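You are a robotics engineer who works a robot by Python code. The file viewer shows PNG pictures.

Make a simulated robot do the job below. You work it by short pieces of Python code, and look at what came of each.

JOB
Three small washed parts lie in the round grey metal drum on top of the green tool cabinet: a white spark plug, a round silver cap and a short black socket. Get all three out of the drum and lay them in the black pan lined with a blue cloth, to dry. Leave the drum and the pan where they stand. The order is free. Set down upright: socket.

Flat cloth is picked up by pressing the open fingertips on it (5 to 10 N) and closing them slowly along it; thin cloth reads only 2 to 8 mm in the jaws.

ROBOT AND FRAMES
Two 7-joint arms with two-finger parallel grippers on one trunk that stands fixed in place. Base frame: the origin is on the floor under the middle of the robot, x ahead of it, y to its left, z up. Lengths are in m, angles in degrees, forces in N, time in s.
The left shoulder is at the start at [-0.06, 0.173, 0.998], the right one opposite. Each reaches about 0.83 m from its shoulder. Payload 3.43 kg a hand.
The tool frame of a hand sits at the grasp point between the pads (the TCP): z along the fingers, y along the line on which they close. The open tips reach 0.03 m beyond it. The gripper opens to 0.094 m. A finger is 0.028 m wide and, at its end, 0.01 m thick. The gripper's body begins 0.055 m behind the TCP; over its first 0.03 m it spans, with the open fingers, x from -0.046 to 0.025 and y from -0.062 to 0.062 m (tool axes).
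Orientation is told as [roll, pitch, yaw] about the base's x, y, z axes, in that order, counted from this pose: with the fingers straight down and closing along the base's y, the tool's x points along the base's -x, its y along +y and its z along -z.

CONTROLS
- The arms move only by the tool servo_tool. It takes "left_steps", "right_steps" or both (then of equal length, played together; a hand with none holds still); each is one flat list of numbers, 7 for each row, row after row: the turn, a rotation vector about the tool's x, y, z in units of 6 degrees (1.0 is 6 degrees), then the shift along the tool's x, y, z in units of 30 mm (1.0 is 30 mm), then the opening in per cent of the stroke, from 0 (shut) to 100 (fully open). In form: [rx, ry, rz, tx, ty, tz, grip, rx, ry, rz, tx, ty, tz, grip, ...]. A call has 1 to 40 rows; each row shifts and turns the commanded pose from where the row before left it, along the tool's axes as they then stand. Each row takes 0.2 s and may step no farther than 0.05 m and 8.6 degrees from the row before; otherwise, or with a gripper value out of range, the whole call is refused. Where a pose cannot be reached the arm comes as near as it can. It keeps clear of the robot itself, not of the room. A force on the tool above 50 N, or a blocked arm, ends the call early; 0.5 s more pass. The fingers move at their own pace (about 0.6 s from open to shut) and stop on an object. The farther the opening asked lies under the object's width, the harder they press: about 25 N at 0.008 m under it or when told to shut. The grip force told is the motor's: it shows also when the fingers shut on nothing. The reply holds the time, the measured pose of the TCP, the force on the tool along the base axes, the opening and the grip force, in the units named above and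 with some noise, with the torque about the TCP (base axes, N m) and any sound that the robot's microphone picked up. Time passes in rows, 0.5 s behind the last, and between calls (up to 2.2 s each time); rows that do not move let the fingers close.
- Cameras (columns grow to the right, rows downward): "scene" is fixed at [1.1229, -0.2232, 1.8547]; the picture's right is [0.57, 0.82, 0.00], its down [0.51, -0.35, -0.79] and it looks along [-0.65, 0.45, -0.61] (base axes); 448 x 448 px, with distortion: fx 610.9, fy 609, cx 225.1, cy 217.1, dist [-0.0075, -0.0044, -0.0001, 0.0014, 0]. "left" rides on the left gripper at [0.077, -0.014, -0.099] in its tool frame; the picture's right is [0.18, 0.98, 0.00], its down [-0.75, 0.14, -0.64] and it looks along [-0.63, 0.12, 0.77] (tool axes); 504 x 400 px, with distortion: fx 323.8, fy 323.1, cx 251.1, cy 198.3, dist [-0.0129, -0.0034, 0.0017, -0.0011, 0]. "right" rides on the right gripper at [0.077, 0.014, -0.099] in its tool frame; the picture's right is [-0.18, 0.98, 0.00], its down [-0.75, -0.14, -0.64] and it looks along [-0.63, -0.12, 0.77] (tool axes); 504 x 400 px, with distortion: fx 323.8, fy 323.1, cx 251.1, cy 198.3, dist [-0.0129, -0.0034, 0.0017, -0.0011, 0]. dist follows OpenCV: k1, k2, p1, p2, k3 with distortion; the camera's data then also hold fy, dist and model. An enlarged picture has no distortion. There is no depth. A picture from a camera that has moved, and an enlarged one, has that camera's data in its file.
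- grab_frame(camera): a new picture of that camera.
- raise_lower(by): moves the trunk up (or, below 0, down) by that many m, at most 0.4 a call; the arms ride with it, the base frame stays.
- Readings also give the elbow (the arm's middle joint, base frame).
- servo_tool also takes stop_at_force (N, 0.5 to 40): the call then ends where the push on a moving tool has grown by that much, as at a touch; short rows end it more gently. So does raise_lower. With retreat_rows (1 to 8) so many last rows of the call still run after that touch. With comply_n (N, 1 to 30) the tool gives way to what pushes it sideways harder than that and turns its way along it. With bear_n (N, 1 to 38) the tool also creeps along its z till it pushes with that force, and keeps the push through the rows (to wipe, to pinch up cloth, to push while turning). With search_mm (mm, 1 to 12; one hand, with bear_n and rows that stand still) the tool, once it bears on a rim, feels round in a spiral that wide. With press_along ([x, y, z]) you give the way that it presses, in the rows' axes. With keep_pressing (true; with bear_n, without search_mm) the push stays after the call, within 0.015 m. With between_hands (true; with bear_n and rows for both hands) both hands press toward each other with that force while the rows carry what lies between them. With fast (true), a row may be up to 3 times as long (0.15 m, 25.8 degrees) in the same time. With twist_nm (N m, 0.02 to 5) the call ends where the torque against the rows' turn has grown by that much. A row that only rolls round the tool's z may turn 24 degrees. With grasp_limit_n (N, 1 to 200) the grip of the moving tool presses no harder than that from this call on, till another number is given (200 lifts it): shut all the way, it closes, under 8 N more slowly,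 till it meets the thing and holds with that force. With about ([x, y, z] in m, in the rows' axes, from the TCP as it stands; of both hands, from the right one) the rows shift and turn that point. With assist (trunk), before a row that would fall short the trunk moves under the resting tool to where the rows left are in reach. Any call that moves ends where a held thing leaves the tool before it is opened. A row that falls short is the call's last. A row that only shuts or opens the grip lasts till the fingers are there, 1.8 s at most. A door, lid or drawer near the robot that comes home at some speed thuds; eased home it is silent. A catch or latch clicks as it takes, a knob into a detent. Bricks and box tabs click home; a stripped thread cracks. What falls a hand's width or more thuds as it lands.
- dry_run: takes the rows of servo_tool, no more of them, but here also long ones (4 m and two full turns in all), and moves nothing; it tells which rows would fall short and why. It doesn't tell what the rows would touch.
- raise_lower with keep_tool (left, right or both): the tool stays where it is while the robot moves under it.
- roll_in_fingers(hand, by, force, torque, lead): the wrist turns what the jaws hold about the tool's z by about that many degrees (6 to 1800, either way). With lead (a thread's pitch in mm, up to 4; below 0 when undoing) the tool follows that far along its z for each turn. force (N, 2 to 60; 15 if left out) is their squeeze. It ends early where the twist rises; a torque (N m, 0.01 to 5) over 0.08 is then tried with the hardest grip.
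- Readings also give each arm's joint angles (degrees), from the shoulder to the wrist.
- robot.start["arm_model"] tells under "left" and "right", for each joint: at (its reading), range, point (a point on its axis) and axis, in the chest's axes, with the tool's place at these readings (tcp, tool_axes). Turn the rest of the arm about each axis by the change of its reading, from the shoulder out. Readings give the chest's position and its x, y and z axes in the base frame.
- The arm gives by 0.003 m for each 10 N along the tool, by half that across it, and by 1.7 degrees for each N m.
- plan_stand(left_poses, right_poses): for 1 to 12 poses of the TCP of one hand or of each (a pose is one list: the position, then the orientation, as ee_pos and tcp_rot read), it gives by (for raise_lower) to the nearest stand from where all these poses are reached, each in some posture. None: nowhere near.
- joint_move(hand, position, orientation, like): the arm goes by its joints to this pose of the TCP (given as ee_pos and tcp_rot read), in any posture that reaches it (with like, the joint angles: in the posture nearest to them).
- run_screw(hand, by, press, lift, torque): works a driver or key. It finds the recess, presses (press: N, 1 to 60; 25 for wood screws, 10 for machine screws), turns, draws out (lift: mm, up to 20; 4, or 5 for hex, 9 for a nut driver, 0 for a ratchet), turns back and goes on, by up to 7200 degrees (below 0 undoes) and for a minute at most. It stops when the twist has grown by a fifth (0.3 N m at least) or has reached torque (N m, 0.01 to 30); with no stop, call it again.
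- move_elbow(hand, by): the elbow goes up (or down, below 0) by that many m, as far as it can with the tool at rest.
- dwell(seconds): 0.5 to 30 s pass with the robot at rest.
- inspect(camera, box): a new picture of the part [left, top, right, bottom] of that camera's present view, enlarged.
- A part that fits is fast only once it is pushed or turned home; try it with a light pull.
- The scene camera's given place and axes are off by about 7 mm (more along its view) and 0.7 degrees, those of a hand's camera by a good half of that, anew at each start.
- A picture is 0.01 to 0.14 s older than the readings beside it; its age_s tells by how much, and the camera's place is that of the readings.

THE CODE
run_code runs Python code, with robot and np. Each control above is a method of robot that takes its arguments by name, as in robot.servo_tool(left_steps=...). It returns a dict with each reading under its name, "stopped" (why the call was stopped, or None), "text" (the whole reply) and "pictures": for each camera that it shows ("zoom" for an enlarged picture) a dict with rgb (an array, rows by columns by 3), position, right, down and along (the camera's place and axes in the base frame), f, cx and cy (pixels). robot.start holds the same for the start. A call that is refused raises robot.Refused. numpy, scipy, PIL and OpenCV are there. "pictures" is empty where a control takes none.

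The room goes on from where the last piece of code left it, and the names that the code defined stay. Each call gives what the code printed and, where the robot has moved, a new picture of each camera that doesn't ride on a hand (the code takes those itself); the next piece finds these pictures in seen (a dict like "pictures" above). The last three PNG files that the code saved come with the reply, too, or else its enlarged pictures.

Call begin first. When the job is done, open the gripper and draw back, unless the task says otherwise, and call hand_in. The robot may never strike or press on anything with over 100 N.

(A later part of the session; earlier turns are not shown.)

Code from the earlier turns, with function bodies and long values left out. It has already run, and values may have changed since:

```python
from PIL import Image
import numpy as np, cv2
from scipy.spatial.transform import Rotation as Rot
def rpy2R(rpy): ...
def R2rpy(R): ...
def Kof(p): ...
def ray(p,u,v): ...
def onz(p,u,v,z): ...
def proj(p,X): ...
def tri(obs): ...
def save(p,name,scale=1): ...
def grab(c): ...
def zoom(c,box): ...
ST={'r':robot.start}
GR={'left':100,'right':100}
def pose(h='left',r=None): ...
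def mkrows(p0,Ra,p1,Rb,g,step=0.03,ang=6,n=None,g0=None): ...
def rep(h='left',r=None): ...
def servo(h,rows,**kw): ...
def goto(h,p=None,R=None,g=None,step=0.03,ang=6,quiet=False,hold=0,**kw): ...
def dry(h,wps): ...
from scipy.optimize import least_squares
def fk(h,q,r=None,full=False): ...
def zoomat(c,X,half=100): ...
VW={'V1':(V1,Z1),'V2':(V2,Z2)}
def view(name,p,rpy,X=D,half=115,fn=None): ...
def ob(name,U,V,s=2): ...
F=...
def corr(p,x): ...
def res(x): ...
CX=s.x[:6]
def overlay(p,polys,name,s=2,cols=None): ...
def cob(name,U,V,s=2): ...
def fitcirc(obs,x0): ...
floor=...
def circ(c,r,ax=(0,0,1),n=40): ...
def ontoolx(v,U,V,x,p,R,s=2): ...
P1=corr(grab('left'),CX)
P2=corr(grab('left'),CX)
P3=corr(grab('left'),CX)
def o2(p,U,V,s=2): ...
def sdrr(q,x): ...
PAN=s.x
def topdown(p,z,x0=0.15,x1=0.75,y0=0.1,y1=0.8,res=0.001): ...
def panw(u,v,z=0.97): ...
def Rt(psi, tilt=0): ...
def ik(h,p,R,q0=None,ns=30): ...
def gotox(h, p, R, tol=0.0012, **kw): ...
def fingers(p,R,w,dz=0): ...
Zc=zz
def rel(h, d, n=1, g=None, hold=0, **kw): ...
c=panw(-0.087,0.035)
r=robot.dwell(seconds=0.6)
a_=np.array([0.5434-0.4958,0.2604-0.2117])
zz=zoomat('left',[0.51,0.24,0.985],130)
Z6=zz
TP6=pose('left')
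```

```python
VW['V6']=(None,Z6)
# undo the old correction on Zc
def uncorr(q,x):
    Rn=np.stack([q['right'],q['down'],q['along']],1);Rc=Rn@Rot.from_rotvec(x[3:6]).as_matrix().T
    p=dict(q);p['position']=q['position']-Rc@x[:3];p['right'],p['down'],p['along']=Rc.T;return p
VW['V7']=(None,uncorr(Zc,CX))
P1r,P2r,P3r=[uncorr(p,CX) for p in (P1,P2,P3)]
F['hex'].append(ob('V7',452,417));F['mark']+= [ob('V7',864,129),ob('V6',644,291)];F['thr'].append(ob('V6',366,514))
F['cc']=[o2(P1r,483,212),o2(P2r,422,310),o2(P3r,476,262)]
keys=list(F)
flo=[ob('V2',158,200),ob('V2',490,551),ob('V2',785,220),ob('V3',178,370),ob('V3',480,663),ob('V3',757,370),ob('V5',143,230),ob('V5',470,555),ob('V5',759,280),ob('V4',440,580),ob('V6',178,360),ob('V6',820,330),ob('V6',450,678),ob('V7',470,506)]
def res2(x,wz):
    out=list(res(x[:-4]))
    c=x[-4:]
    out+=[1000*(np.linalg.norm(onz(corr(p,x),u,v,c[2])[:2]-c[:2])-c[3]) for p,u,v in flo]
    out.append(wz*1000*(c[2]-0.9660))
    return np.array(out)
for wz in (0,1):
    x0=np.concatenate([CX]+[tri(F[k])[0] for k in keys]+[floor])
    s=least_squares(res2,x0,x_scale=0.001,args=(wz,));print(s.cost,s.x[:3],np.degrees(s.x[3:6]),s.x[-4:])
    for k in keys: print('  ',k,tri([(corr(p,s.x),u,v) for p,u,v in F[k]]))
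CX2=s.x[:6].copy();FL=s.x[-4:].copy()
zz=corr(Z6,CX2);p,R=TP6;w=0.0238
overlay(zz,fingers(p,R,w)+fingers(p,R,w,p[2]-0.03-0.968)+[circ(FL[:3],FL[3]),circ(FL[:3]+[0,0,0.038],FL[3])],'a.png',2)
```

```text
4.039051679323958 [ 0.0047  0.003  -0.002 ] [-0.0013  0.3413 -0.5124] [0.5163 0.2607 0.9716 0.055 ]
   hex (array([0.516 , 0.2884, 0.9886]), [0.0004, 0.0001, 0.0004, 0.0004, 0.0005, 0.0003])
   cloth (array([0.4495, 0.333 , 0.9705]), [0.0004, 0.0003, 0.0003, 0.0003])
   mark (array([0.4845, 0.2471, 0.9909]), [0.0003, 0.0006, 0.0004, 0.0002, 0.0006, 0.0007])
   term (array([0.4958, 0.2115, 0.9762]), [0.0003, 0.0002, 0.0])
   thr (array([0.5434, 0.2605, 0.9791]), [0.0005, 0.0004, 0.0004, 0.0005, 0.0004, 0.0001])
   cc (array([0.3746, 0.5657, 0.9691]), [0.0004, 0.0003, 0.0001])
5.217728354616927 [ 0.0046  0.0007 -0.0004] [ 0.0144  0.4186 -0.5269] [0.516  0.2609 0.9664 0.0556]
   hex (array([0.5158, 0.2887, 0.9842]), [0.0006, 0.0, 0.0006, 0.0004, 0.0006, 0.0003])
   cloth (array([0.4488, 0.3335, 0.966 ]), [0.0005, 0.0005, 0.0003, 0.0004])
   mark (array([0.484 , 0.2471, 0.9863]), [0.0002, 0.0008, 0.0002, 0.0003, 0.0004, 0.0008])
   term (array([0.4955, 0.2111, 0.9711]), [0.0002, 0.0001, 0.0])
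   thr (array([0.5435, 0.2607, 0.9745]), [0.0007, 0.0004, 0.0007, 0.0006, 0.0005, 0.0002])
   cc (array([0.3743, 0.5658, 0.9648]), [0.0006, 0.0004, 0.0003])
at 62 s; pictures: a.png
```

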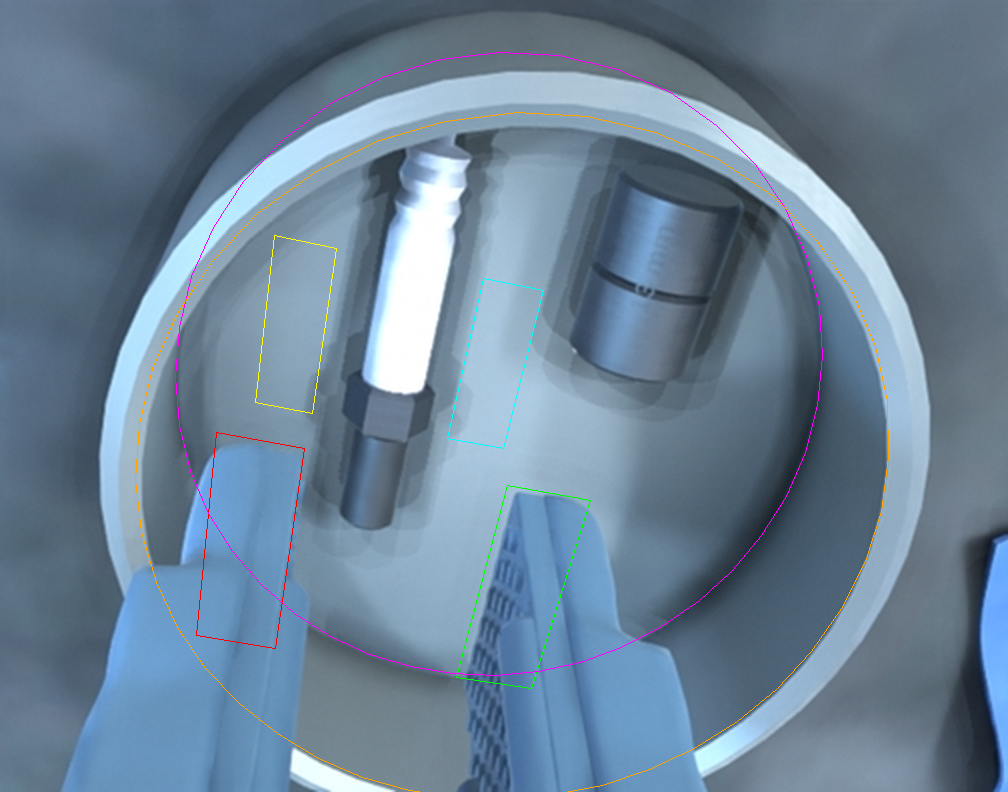

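```python
CX=CX2
gotox('left',np.array([0.5278,0.2445,1.04]),[0,0,46])
r=goto('left',[0.5278,0.2445,1.005],[0,0,46],step=0.005,stop_at_force=4)
if not r['stopped']:
    r=goto('left',[0.5278,0.2445,0.9975],[0,0,46],step=0.001,stop_at_force=3)
zz=zoom('left',[110,60,410,298]);save(zz,'a.png',2)
```

```text
left pos [0.5289, 0.2451, 1.0405] rot [0.3, -0.2, 46.2] F [-0.4, -0.8, -0.1] M [-0.01, 0.02, 0.01] w 0.0238 gf 0.1 q [-9.1, 41.1, -16.8, 54.9, -9.4, 80.3, 43.5] stopped None
left pos [0.5282, 0.2437, 1.0055] rot [-0.1, -0.2, 45.7] F [0.1, -0.3, 0.3] M [0.01, -0.02, 0.0] w 0.0238 gf 0.1 q [-8.4, 41.3, -16.6, 60.7, -9.3, 73.7, 43.3] stopped None
left pos [0.5272, 0.244, 0.9976] rot [-0.1, 0.2, 46.2] F [-0.1, -0.8, -0.6] M [0.02, 0.01, -0.02] w 0.0238 gf 0.1 q [-7.8, 41.7, -16.6, 61.3, -8.8, 72.9, 43.5] stopped None
at 68 s; pictures: scene, a.png
```

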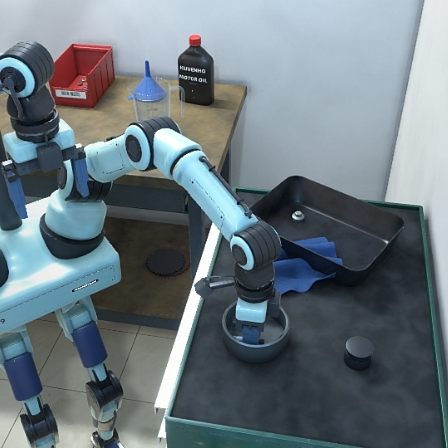

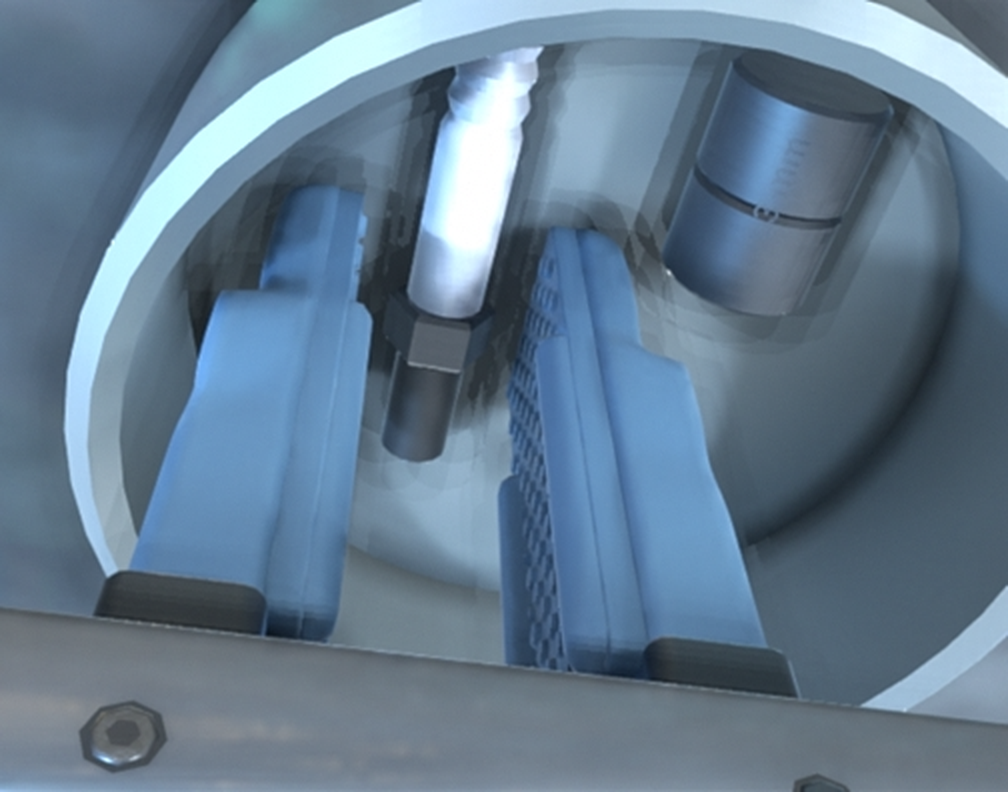

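```python
rel('left',[0,0,-0.0005],g=0,hold=4,grasp_limit_n=18)
rel('left',[0.003,0.003,0.004],n=2)
rel('left',[0,0,0.02],n=4,hold=1)
zz=zoom('left',[110,40,410,278]);save(zz,'a.png',2)
```

```text
left pos [0.5274, 0.2442, 0.9966] rot [-0.1, 0.2, 46.2] F [0.0, -0.3, 0.1] M [0.03, -0.01, -0.01] w 0.0137 gf 14.2 q [-7.8, 41.7, -16.6, 61.4, -8.8, 72.8, 43.5] stopped None
left pos [0.5305, 0.2466, 1.0021] rot [-0.1, 0.2, 46.2] F [0.1, 0.7, -0.8] M [0.02, -0.02, 0.05] w 0.0137 gf 15.0 q [-7.4, 42.3, -16.5, 59.5, -8.7, 74.1, 43.1] stopped None
left pos [0.5301, 0.249, 1.0211] rot [-0.1, 0.2, 46.2] F [0.8, 0.7, -0.3] M [0.01, 0.02, -0.02] w 0.0137 gf 14.9 q [-7.8, 41.7, -16.5, 56.9, -8.7, 77.3, 42.8] stopped None
at 72 s; pictures: scene, a.png
```

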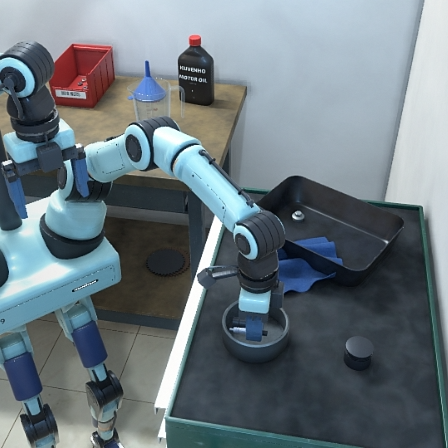

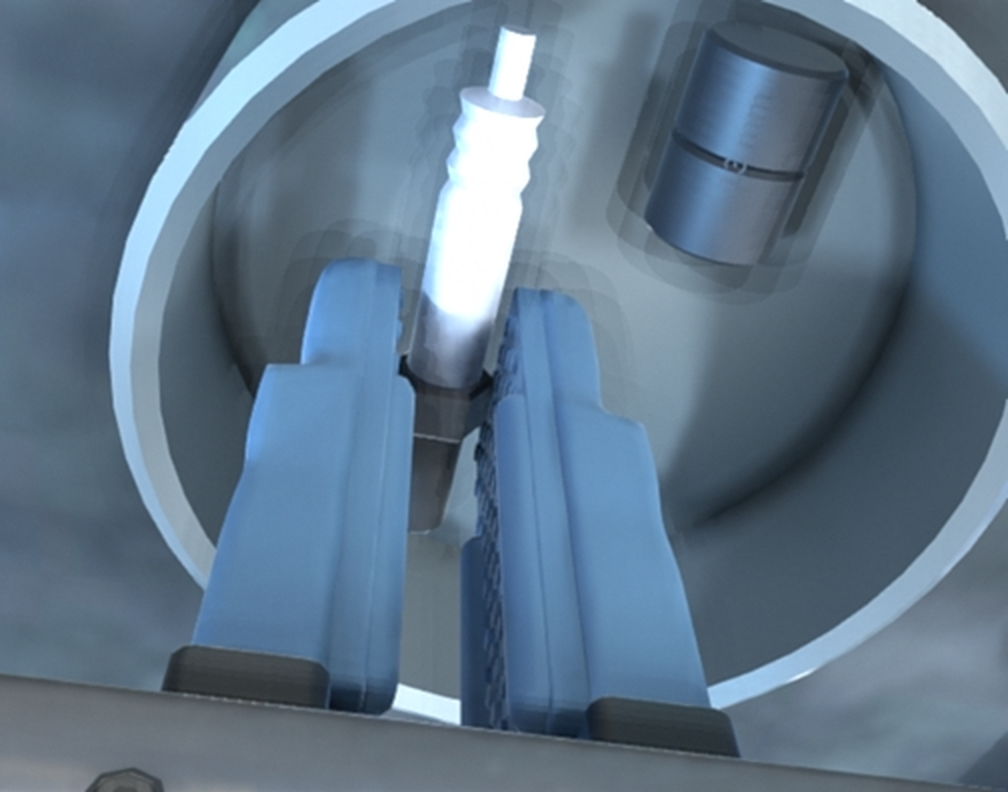

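```python
goto('left',[0.5301,0.249,1.11],[0,0,46],step=0.012)
c=panw(-0.09,-0.018);print(c)
goto('left',[c[0],c[1],1.11],[0,0,95],step=0.022,ang=5)
gotox('left',np.array([c[0],c[1],1.025]),[0,0,95],step=0.012)
save(grab('left'),'a.png',1.5)
```

```text
left pos [0.5312, 0.2481, 1.1099] rot [0.3, 0.3, 45.8] F [-0.9, 0.1, -1.1] M [-0.03, -0.02, 0.01] w 0.0137 gf 14.3 q [-8.7, 43.8, -16.3, 36.6, -8.7, 96.1, 41.0] stopped None
[0.2986 0.5049 0.97  ]
left pos [0.2974, 0.5061, 1.1078] rot [-0.7, 0.0, 94.8] F [0.2, 0.4, 0.0] M [0.0, 0.0, 0.02] w 0.0137 gf 14.7 q [7.1, 8.1, -34.1, 79.5, -7.8, 77.3, 54.5] stopped None
left pos [0.2985, 0.5053, 1.0256] rot [0.2, -0.1, 94.8] F [-0.1, -0.6, -0.1] M [0.0, 0.0, -0.02] w 0.0137 gf 14.9 q [10.1, 12.3, -34.5, 89.8, -5.5, 63.6, 53.0] stopped None
at 81 s; pictures: scene, a.png
```

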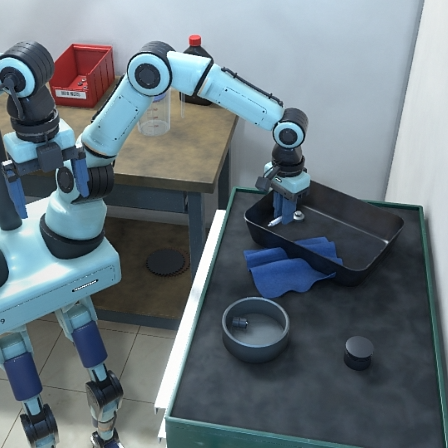

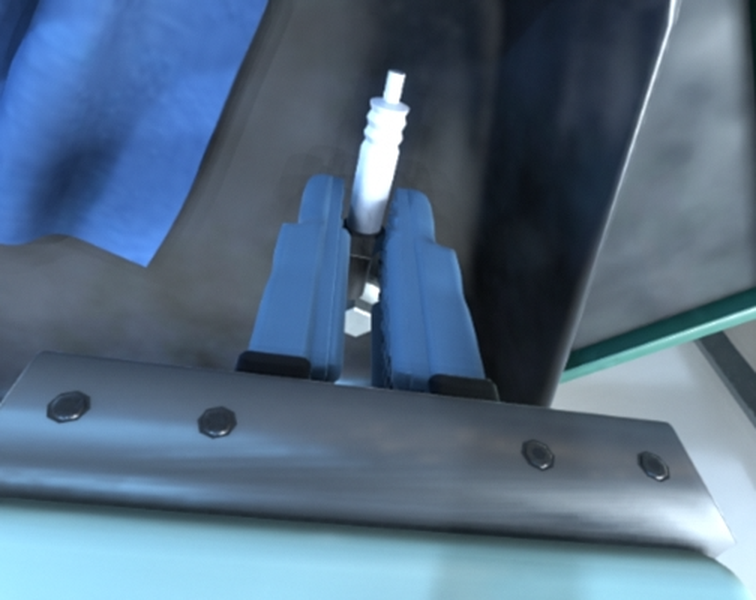

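```python
r=goto('left',[c[0],c[1],1.003],[0,0,95],step=0.005,stop_at_force=4)
if not r['stopped']: r=goto('left',[c[0],c[1],0.988],[0,0,95],step=0.001,stop_at_force=3)
p,R=pose('left')
if r['stopped'] and p[2]<0.999:
    servo('left',[[0,0,0,0,0,0,g] for g in (12,18,22,26,26,26)]);GR['left']=26;rep()
    save(zoom('left',[110,20,410,258]),'a.png',1.5)
    rel('left',[0,0,0.03],n=5)
    rel('left',[0,0,0.09],n=5,hold=1)
    save(grab('left'),'b.png',1.5)
```

```text
left pos [0.2974, 0.5038, 1.0028] rot [-0.3, 0.3, 95.3] F [0.0, 0.6, 0.2] M [-0.01, 0.02, -0.01] w 0.0137 gf 14.8 q [11.4, 13.8, -34.5, 92.1, -3.9, 59.6, 52.1] stopped None
left pos [0.2991, 0.5047, 0.996] rot [-0.3, 0.3, 95.3] F [-0.3, 0.6, -0.4] M [-0.01, 0.03, 0.02] w 0.0137 gf 14.4 q [11.9, 14.6, -34.4, 92.4, -3.3, 58.6, 51.7] stopped stopped in row 9 (left hand): the force on the tool changed by as much as was asked; the commanded pose now lies on the row's line, as far along as the tool got
left pos [0.2979, 0.5043, 0.9957] rot [-0.3, 0.3, 95.3] F [0.4, -0.2, 0.6] M [-0.01, 0.01, -0.01] w 0.0242 gf 0.1 q [11.7, 14.4, -34.4, 92.8, -3.6, 58.4, 51.9] stopped None
left pos [0.2995, 0.5046, 1.0247] rot [-0.3, 0.3, 95.3] F [0.0, -0.7, 0.2] M [0.0, -0.01, -0.03] w 0.0242 gf 0.0 q [10.4, 12.3, -34.4, 89.7, -5.0, 63.4, 53.0] stopped None
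left pos [0.2984, 0.5037, 1.1171] rot [-0.4, 0.3, 95.3] F [-0.4, 0.2, 0.3] M [-0.02, 0.01, 0.0] w 0.0242 gf 0.2 q [7.2, 8.3, -33.5, 77.8, -7.9, 79.2, 55.2] stopped None
at 89 s; pictures: scene, a.png, b.png
```

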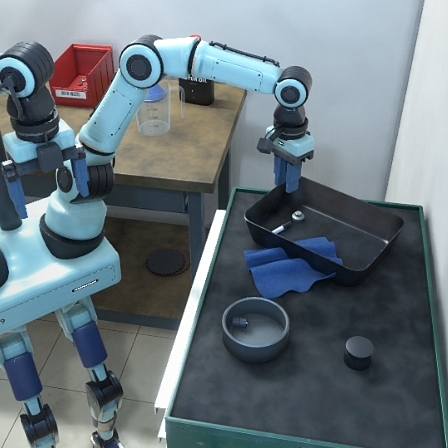

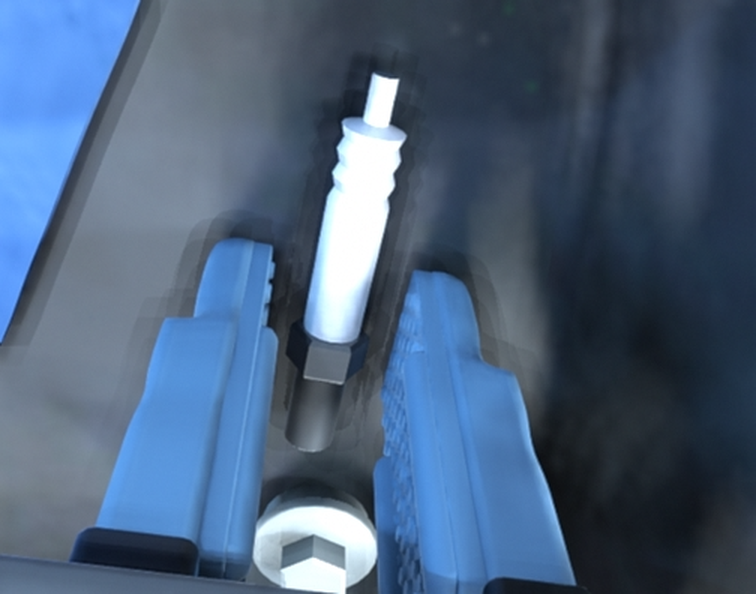

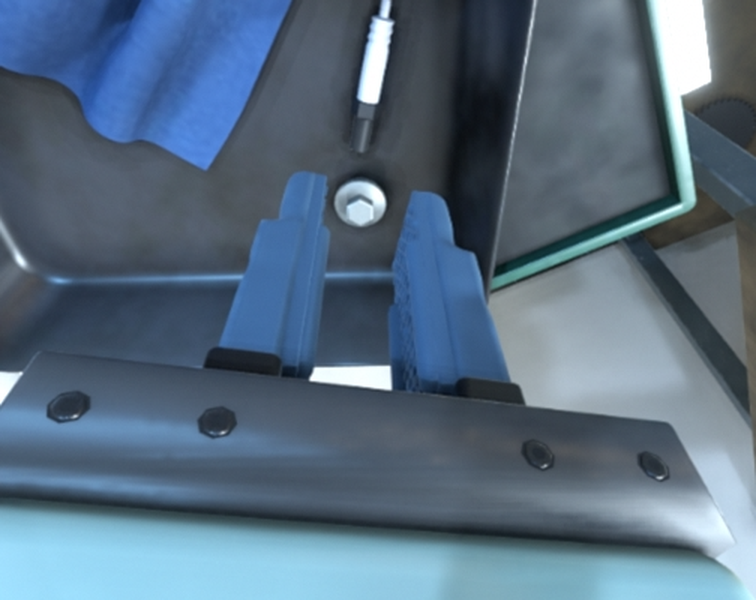

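```python
DC=FL[:2].copy();DZ=0.966;PZ=0.963
def cyl(c,ax,r,L):
    ax=np.array(ax,float);return [circ(c+ax*L/2,r,ax),circ(c-ax*L/2,r,ax)]
def az(a): return np.array([np.cos(np.radians(a)),np.sin(np.radians(a)),0])
SK=np.array([0.4824,0.2493,0.9757]);SR=0.0097;SL=0.026
ims=[]
for n in ('V3','V4','V5','V6','V7'):
    p=corr(VW[n][1],CX);overlay(p,cyl(SK,az(46),SR,SL),'t.png',3)
    u,v=(proj(p,SK)[0]+.5)*3;h=200 if n!='V7' else 280
    ims.append(Image.open('t.png').crop((int(u-h),int(v-h),int(u+h),int(v+h))).resize((400,400)))
M=Image.new('RGB',(1200,800));[M.paste(im,(400*(i%3),400*(i//3))) for i,im in enumerate(ims)];M.save('a.png')
def box(x,y,z,d=0.003):
    g=[np.linspace(a,b,max(2,int(abs(b-a)/d)+1)) for a,b in (x,y,z)]
    P=np.stack(np.meshgrid(*g,indexing='ij'),-1)
    m=np.zeros(P.shape[:3],bool);m[[0,-1]]=True;m[:,[0,-1]]=True;m[:,:,[0,-1]]=True
    return P[m]
def handpts(w):
    o={}
    o['tip']=np.vstack([box((-.014,.014),(s*w/2,s*(w/2+.01)),(0.002,.03),.002) for s in(-1,1)])
    o['fing']=np.vstack([box((-.014,.014),(s*w/2,s*(w/2+.016)),(-.055,.002),.002) for s in(-1,1)])
    o['body']=np.vstack([box((-.046,.025),(-.062,.062),(-.085,-.055),.005),box((-.05,.04),(-.062,.062),(-.12,-.085),.005),box((-.045,.045),(-.045,.045),(-.26,-.12),.008)])
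    o['cam']=np.vstack([box((.06,.11),(-.04,.008),(-.135,-.087),.005),box((.04,.09),(-.03,0),(-.17,-.12),.005)])
    return o
def d_drum(P):
    r=np.linalg.norm(P[:,:2]-DC,axis=1);dr=np.abs(r-0.058)-0.003;dz=P[:,2]-(DZ+0.040)
    return np.where(dz>0,np.hypot(np.maximum(dr,0),dz),dr)
def d_pan(P):
    c,s_=np.cos(PAN[3]),np.sin(PAN[3]);d=P[:,:2]-PAN[:2];l=np.abs(np.stack([c*d[:,0]+s_*d[:,1],-s_*d[:,0]+c*d[:,1]],1))-(PAN[4:6]-PAN[6])
    sd=np.linalg.norm(np.maximum(l,0),axis=1)+np.minimum(l.max(1),0)-PAN[6]
    sd=sd+0.013*np.clip((1.027-P[:,2])/0.064,0,1);dr=np.abs(sd)-0.002;dz=P[:,2]-1.028
    return np.where(dz>0,np.hypot(np.maximum(dr,0),dz),dr)
def clear(p,R,w):
    o={}
    for k,P in handpts(w).items():
        W=p+P@R.T;o[k]=(round(d_drum(W).min()*1000,1),round(d_pan(W).min()*1000,1),round((W[:,2].min()-DZ)*1000,1))
    return o
for tilt in (0,10,15,20):
    for da in (0.004,0.007,0.010):
        R=Rt(-134,tilt);tip=SK+az(46)*da-az(136)*0.001;tip[2]=DZ+0.002+0.014*np.sin(np.radians(tilt))
        print(tilt,da,clear(tip-0.03*R[:,2],R,0.027))
```

```text
0 0.004 {'tip': (np.float64(-1.8), np.float64(184.6), np.float64(2.0)), 'fing': (np.float64(-2.8), np.float64(173.1), np.float64(30.0)), 'body': (np.float64(47.0), np.float64(141.5), np.float64(87.0)), 'cam': (np.float64(79.0), np.float64(131.2), np.float64(119.0))}
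0 0.007 {'tip': (np.float64(0.3), np.float64(183.2), np.float64(2.0)), 'fing': (np.float64(-2.8), np.float64(171.6), np.float64(30.0)), 'body': (np.float64(47.0), np.float64(140.1), np.float64(87.0)), 'cam': (np.float64(79.0), np.float64(129.9), np.float64(119.0))}
0 0.01 {'tip': (np.float64(2.4), np.float64(181.8), np.float64(2.0)), 'fing': (np.float64(-2.1), np.float64(170.2), np.float64(30.0)), 'body': (np.float64(47.0), np.float64(138.7), np.float64(87.0)), 'cam': (np.float64(79.0), np.float64(128.6), np.float64(119.0))}
10 0.004 {'tip': (np.float64(-1.7), np.float64(182.5), np.float64(2.0)), 'fing': (np.float64(-2.7), np.float64(167.6), np.float64(29.6)), 'body': (np.float64(43.8), np.float64(132.2), np.float64(83.8)), 'cam': (np.float64(66.6), np.float64(115.9), np.float64(100.6))}
10 0.007 {'tip': (np.float64(0.5), np.float64(181.1), np.float64(2.0)), 'fing': (np.float64(-0.9), np.float64(166.1), np.float64(29.6)), 'body': (np.float64(43.8), np.float64(130.9), np.float64(83.8)), 'cam': (np.float64(67.2), np.float64(114.5), np.float64(100.6))}
10 0.01 {'tip': (np.float64(2.6), np.float64(179.7), np.float64(2.0)), 'fing': (np.float64(0.9), np.float64(164.7), np.float64(29.6)), 'body': (np.float64(43.8), np.float64(129.6), np.float64(83.8)), 'cam': (np.float64(67.7), np.float64(113.2), np.float64(100.6))}
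15 0.004 {'tip': (np.float64(-1.5), np.float64(181.6), np.float64(2.0)), 'fing': (np.float64(-1.1), np.float64(164.3), np.float64(29.0)), 'body': (np.float64(41.3), np.float64(126.6), np.float64(81.3)), 'cam': (np.float64(60.9), np.float64(109.2), np.float64(90.2))}
15 0.007 {'tip': (np.float64(0.7), np.float64(180.2), np.float64(2.0)), 'fing': (np.float64(0.7), np.float64(162.9), np.float64(29.0)), 'body': (np.float64(41.3), np.float64(125.3), np.float64(81.3)), 'cam': (np.float64(61.7), np.float64(107.8), np.float64(90.2))}
15 0.01 {'tip': (np.float64(2.7), np.float64(178.8), np.float64(2.0)), 'fing': (np.float64(2.3), np.float64(161.5), np.float64(29.0)), 'body': (np.float64(41.3), np.float64(123.9), np.float64(81.3)), 'cam': (np.float64(62.5), np.float64(106.4), np.float64(90.2))}
20 0.004 {'tip': (np.float64(-1.2), np.float64(180.8), np.float64(2.0)), 'fing': (np.float64(0.5), np.float64(160.9), np.float64(28.3)), 'body': (np.float64(38.1), np.float64(121.1), np.float64(78.1)), 'cam': (np.float64(55.6), np.float64(103.7), np.float64(79.1))}
20 0.007 {'tip': (np.float64(0.9), np.float64(179.4), np.float64(2.0)), 'fing': (np.float64(2.2), np.float64(159.5), np.float64(28.3)), 'body': (np.float64(38.1), np.float64(119.7), np.float64(78.1)), 'cam': (np.float64(56.6), np.float64(102.3), np.float64(79.1))}
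20 0.01 {'tip': (np.float64(3.0), np.float64(178.0), np.float64(2.0)), 'fing': (np.float64(3.7), np.float64(158.0), np.float64(28.3)), 'body': (np.float64(38.1), np.float64(118.4), np.float64(78.1)), 'cam': (np.float64(57.6), np.float64(100.9), np.float64(79.1))}
at 89 s; pictures: t.png, a.png
```

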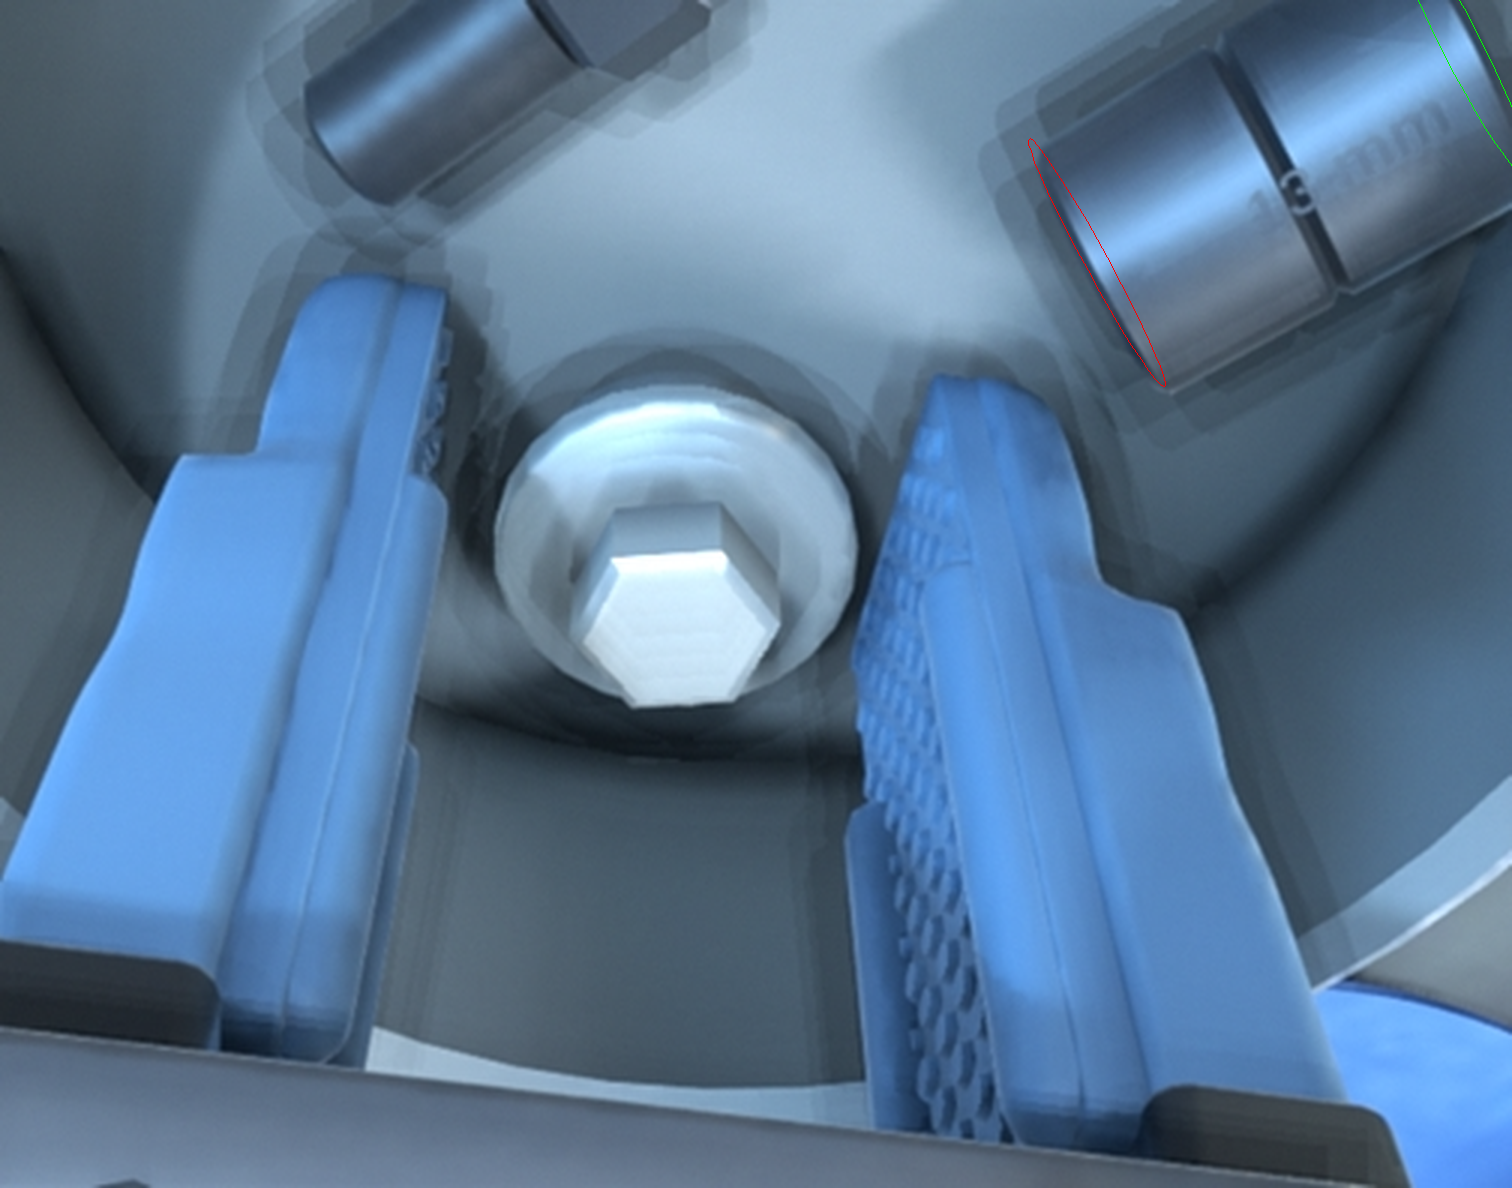

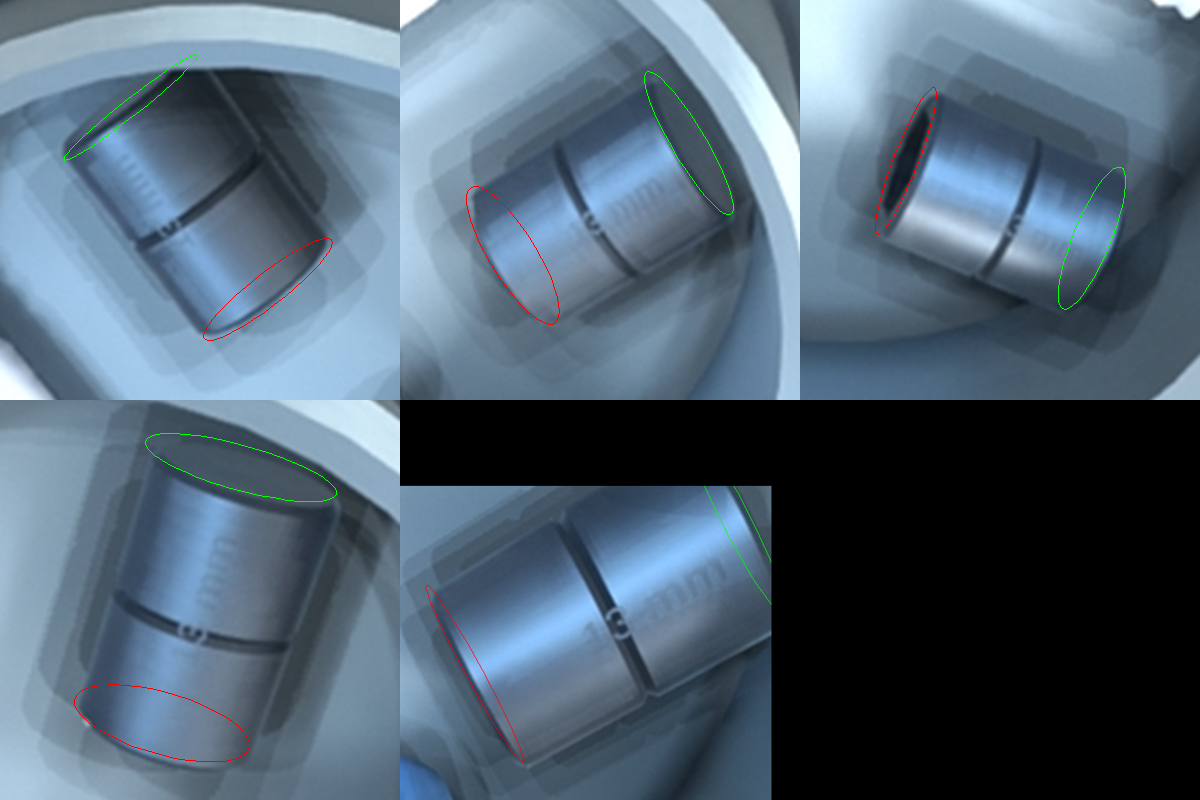

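```python
SK=np.array([0.4825,0.2495,0.9762])
RA=Rt(-134,20);tipA=SK+az(46)*0.011-az(136)*0.0005;tipA[2]=DZ+0.002+0.014*np.sin(np.radians(20))
pA=tipA-0.03*RA[:,2];pH=pA+[0.004,0.004,0.055]
print(pA,pH,R2rpy(RA))
for f in np.linspace(0,1,5): print(f,{k:tuple(map(float,v)) for k,v in clear(pA+(pH-pA)*f,RA,0.028).items()})
wps=[([0.42,0.33,1.13],Rt(0,0)),([0.47,0.26,1.11],Rt(-90,0)),([0.48,0.26,1.10],Rt(-134,0)),(pH,RA),(pA,RA)]
r=dry('left',wps)
if 'every row' in r['text']:
    for p,R in wps[:3]: goto('left',p,R,g=30,ang=7.5)
    gotox('left',pH,RA,step=0.01,ang=4)
    zz=corr(zoomat('left',SK,110),CX);p,R=pose('left');w=ST['r']['left_grip_width']
    overlay(zz,fingers(p,R,w)+fingers(pA,RA,w)+cyl(SK,az(46),SR,SL),'a.png',2)
```

```text
[0.4976 0.2644 1.001 ] [0.5016 0.2684 1.056 ] [   0.  -20. -134.]
0.0 {'tip': (3.0, 176.5, 2.0), 'fing': (3.4, 156.5, 28.3), 'body': (38.1, 117.3, 78.1), 'cam': (58.0, 99.8, 79.1)}
0.25 {'tip': (3.9, 173.0, 15.7), 'fing': (9.4, 158.1, 42.1), 'body': (51.9, 122.0, 91.9), 'cam': (71.5, 102.5, 92.9)}
0.5 {'tip': (4.8, 169.6, 29.5), 'fing': (18.2, 159.8, 55.8), 'body': (65.6, 128.0, 105.6), 'cam': (84.9, 106.9, 106.6)}
0.75 {'tip': (13.9, 168.0, 43.3), 'fing': (30.9, 161.5, 69.6), 'body': (79.4, 133.2, 119.4), 'cam': (98.2, 112.8, 120.4)}
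1.0 {'tip': (22.9, 168.6, 57.0), 'fing': (44.2, 163.2, 83.3), 'body': (93.1, 139.1, 133.1), 'cam': (111.6, 120.1, 134.1)}
19 rows: every row is in reach
left pos [0.4215, 0.3299, 1.1286] rot [0.3, 0.1, -0.3] F [0.0, 0.6, 0.1] M [-0.06, -0.01, -0.02] w 0.028 gf 0.1 q [-4.1, 16.9, -13.8, 73.1, -15.6, 83.5, -8.9] stopped None
left pos [0.4694, 0.2608, 1.109] rot [-0.2, 0.2, -89.7] F [0.1, 0.7, -0.4] M [0.02, 0.0, 0.01] w 0.028 gf 0.1 q [-0.8, 26.0, 1.9, 66.6, -21.3, 84.9, -86.4] stopped None
left pos [0.4803, 0.2592, 1.099] rot [0.0, -0.1, -134.3] F [-0.7, -0.3, -0.2] M [0.03, 0.02, 0.03] w 0.028 gf 0.0 q [4.0, 28.3, 9.3, 64.7, -24.7, 85.3, -129.1] stopped None
left pos [0.5008, 0.2688, 1.0557] rot [0.2, -19.9, -133.8] F [0.0, -0.5, 0.7] M [0.01, 0.02, -0.01] w 0.028 gf 0.0 q [9.5, 49.7, 11.3, 31.8, -14.9, 108.2, -137.6] stopped None
at 99 s; pictures: scene, a.png
```

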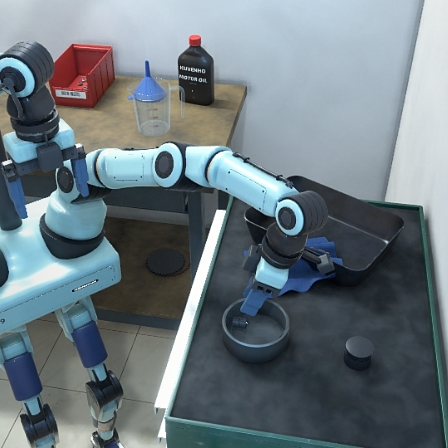

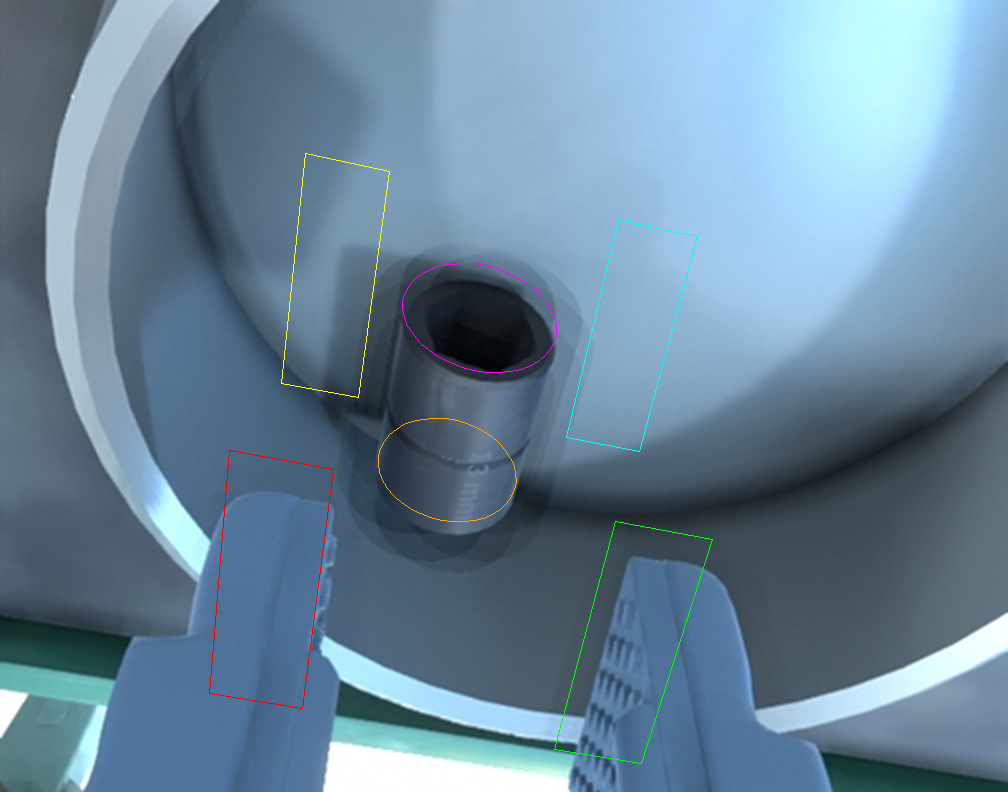

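```python
def avgpose(h='left',n=4):
    P=[];Q=[]
    for i in range(n):
        r=robot.dwell(seconds=0.5);P.append(r[h+'_ee_pos']);Q.append(rpy2R(r[h+'_tcp_rot']))
    r=dict(r);r[h+'_ee_pos']=list(np.round(np.mean(P,0),4));r[h+'_tcp_rot']=list(np.round(R2rpy(Rot.from_matrix(np.array(Q)).mean().as_matrix()),2));ST['r']=r
    print('avg',np.mean(P,0),'sd',np.std(P,0),np.array(r[h+'_tcp_rot']));return pose(h)
avgpose()
r=goto('left',pA+(pH-pA)*0.3,RA,step=0.004,stop_at_force=3)
avgpose()
zz=corr(zoom('left',[110,60,410,298]),CX);p,R=pose('left');w=ST['r']['left_grip_width']
overlay(zz,fingers(p,R,w)+fingers(pA,RA,w)+cyl(SK,az(46),SR,SL),'a.png',2)
```

```text
avg [0.501  0.2687 1.0556] sd [0. 0. 0.] [   0.2  -19.8 -133.8]
left pos [0.4993, 0.2641, 1.018] rot [0.0, -20.1, -134.2] F [-0.3, 0.4, 0.6] M [0.03, 0.0, -0.02] w 0.028 gf 0.0 q [11.4, 48.2, 11.5, 42.2, -14.7, 100.0, -137.2] stopped None
avg [0.4993 0.264  1.0179] sd [0. 0. 0.] [   0.   -20.1 -134.2]
at 105 s; pictures: scene, a.png
```

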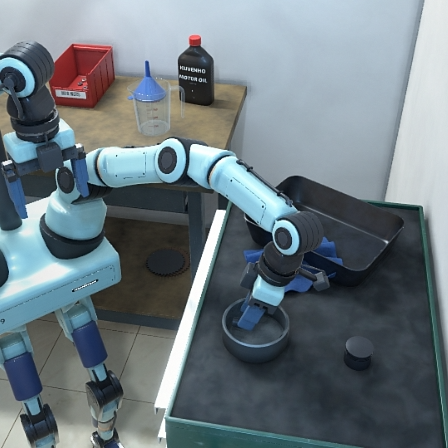

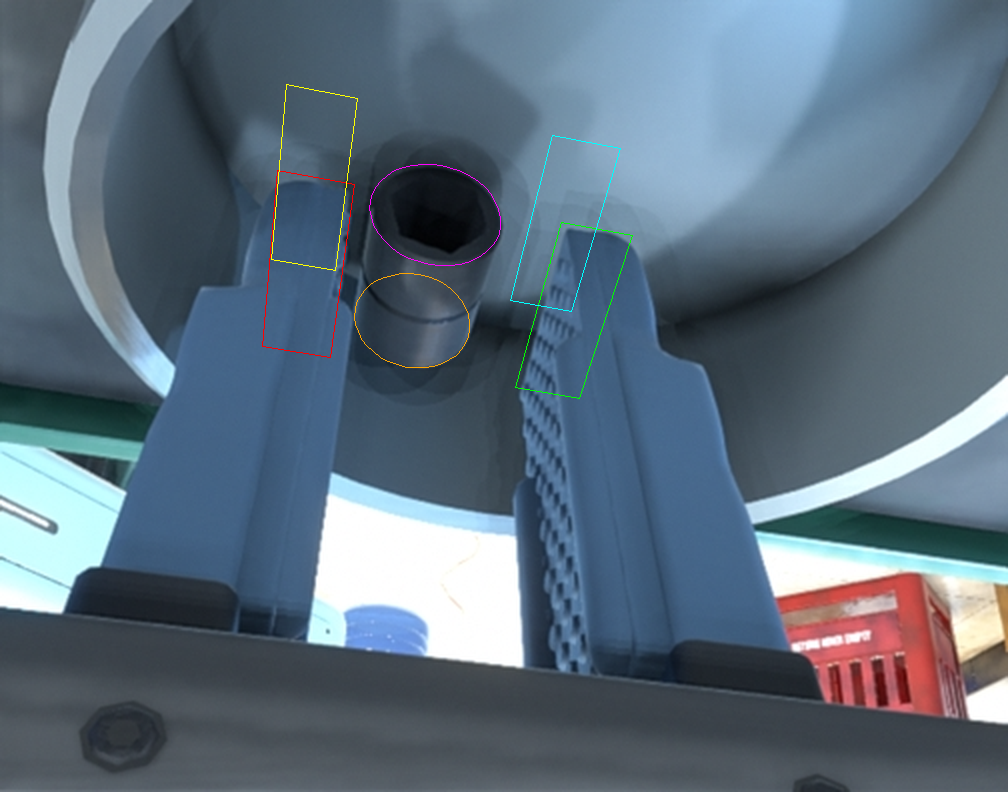

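```python
r=goto('left',pA+[0,0,0.0005],RA,step=0.002,stop_at_force=3)
save(zoom('left',[110,60,410,298]),'a.png',1.5)
if not r['stopped']:
    rel('left',[0,0,0],g=0,hold=4,grasp_limit_n=20)
    save(zoom('left',[110,60,410,298]),'b.png',1.5)
```

```text
left pos [0.498, 0.2659, 1.0038] rot [-0.1, -20.3, -133.7] F [-0.9, -0.6, 0.2] M [-0.04, 0.03, -0.01] w 0.028 gf 0.0 q [12.3, 47.8, 11.4, 45.6, -14.5, 96.9, -136.8] stopped None
left pos [0.4981, 0.2659, 1.0036] rot [-0.1, -20.3, -133.7] F [-0.3, -0.1, -0.5] M [0.0, -0.02, -0.01] w 0.018 gf 20.0 q [12.3, 47.8, 11.4, 45.7, -14.5, 96.9, -136.8] stopped None
at 109 s; pictures: scene, a.png, b.png
```

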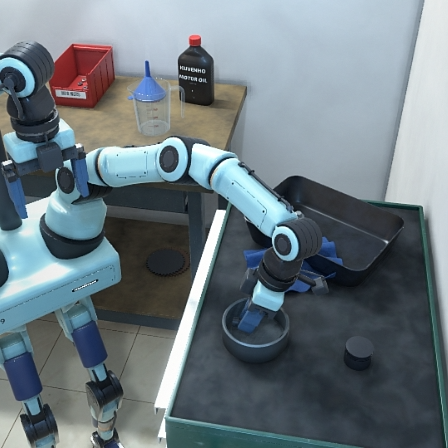

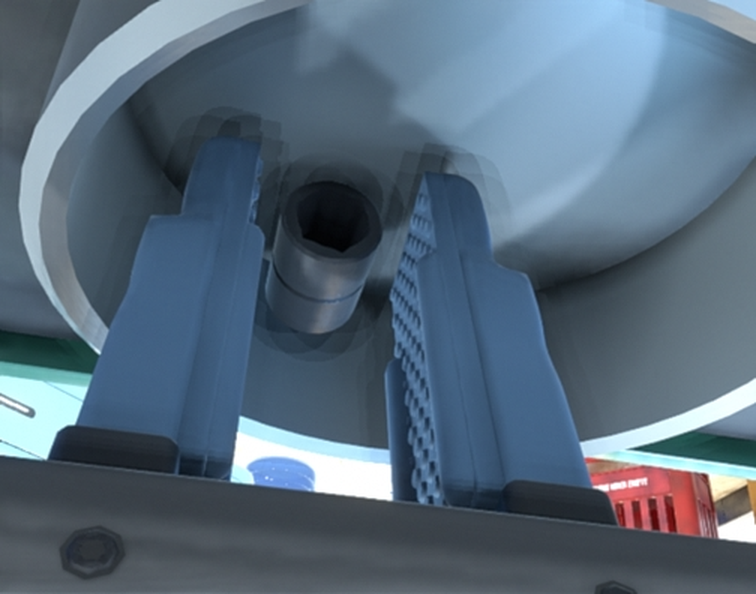

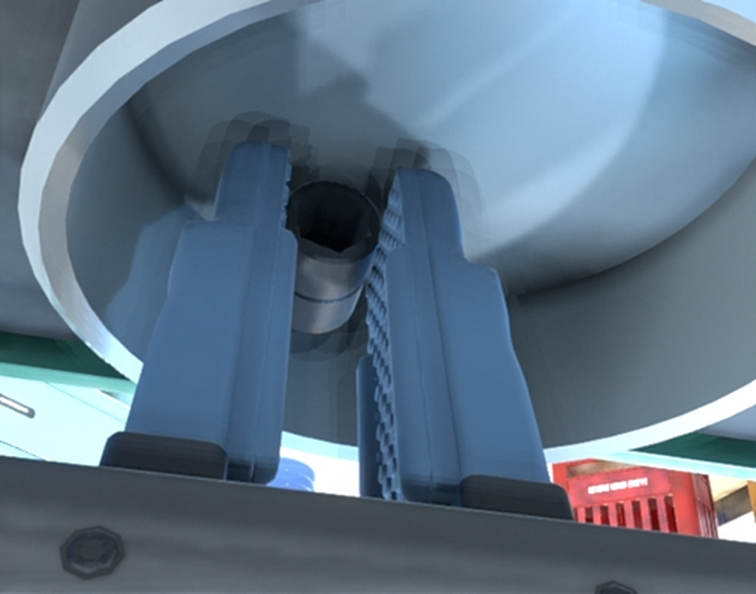

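```python
rel('left',[0,0,0],g=28,hold=3)
p,R=pose('left')
t=R.T@np.array([-0.0012,-0.0015,0])/0.03
servo('left',[[0,0,0,*t,28],[0,0,0,0,0,0,28]],stop_at_force=3);rep()
r=rel('left',[0,0,-0.008],n=10,stop_at_force=3)
save(zoom('left',[110,60,410,298]),'a.png',1.5)
```

```text
left pos [0.4981, 0.2659, 1.0036] rot [-0.1, -20.3, -133.7] F [-0.6, 0.7, -0.3] M [0.01, 0.0, -0.02] w 0.0261 gf 0.0 q [12.3, 47.8, 11.4, 45.7, -14.5, 96.9, -136.8] stopped None
left pos [0.4953, 0.2649, 1.0029] rot [-0.1, -20.3, -133.7] F [0.1, 0.0, -0.2] M [-0.01, -0.01, -0.01] w 0.0261 gf 0.1 q [12.4, 47.2, 11.5, 47.0, -14.4, 96.2, -136.6] stopped None
left pos [0.4963, 0.2644, 0.9991] rot [0.0, -20.3, -133.7] F [0.5, 0.5, 0.0] M [-0.02, -0.01, 0.01] w 0.0262 gf 0.2 q [12.5, 47.4, 11.5, 47.2, -14.5, 95.7, -136.6] stopped stopped in row 9 (left hand): the force on the tool changed by as much as was asked; the commanded pose now lies on the row's line, as far along as the tool got
at 113 s; pictures: scene, a.png
```

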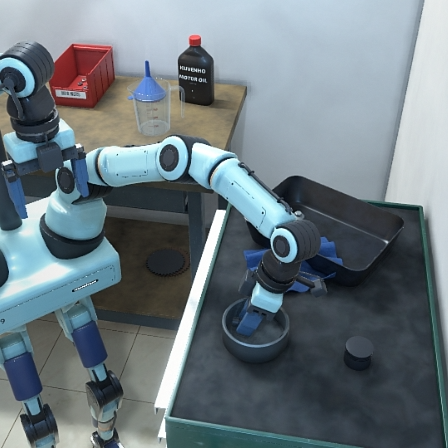

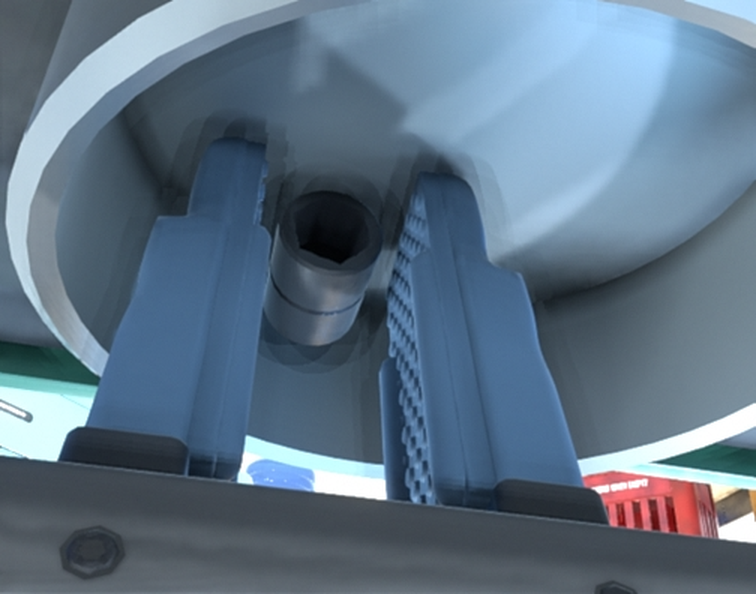

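```python
rel('left',[0,0,0.0008],hold=1)
rel('left',[0,0,0],g=0,hold=4,grasp_limit_n=20)
pG,RG=pose('left')
save(zoom('left',[150,100,350,258]),'a.png',1.2)
rel('left',[0.006,0.003,0.004],n=3)
rel('left',[0.012,0.006,0.02],n=5,hold=1)
save(zoom('left',[150,100,350,258]),'b.png',1.2)
```

```text
left pos [0.4963, 0.2644, 0.9991] rot [-0.1, -20.3, -133.7] F [0.8, 1.2, 0.6] M [-0.01, 0.01, 0.0] w 0.0261 gf 0.2 q [12.5, 47.4, 11.5, 47.2, -14.5, 95.7, -136.6] stopped None
left pos [0.4959, 0.2655, 0.9993] rot [-0.1, -20.3, -133.7] F [-0.1, 0.6, -0.3] M [0.0, 0.01, 0.01] w 0.0188 gf 19.5 q [12.6, 47.2, 11.5, 47.4, -14.4, 95.7, -136.6] stopped None
left pos [0.5022, 0.2667, 1.0032] rot [0.0, -20.3, -133.7] F [-0.2, -0.6, 0.0] M [0.02, 0.0, -0.02] w 0.0188 gf 19.6 q [12.1, 49.3, 11.4, 42.7, -14.7, 98.3, -137.2] stopped None
left pos [0.5134, 0.2736, 1.0227] rot [-0.1, -20.3, -133.7] F [1.3, 0.9, -0.7] M [-0.02, 0.02, -0.01] w 0.0188 gf 19.1 q [10.0, 56.1, 10.9, 25.0, -15.7, 108.8, -139.4] stopped None
at 118 s; pictures: scene, a.png, b.png
```

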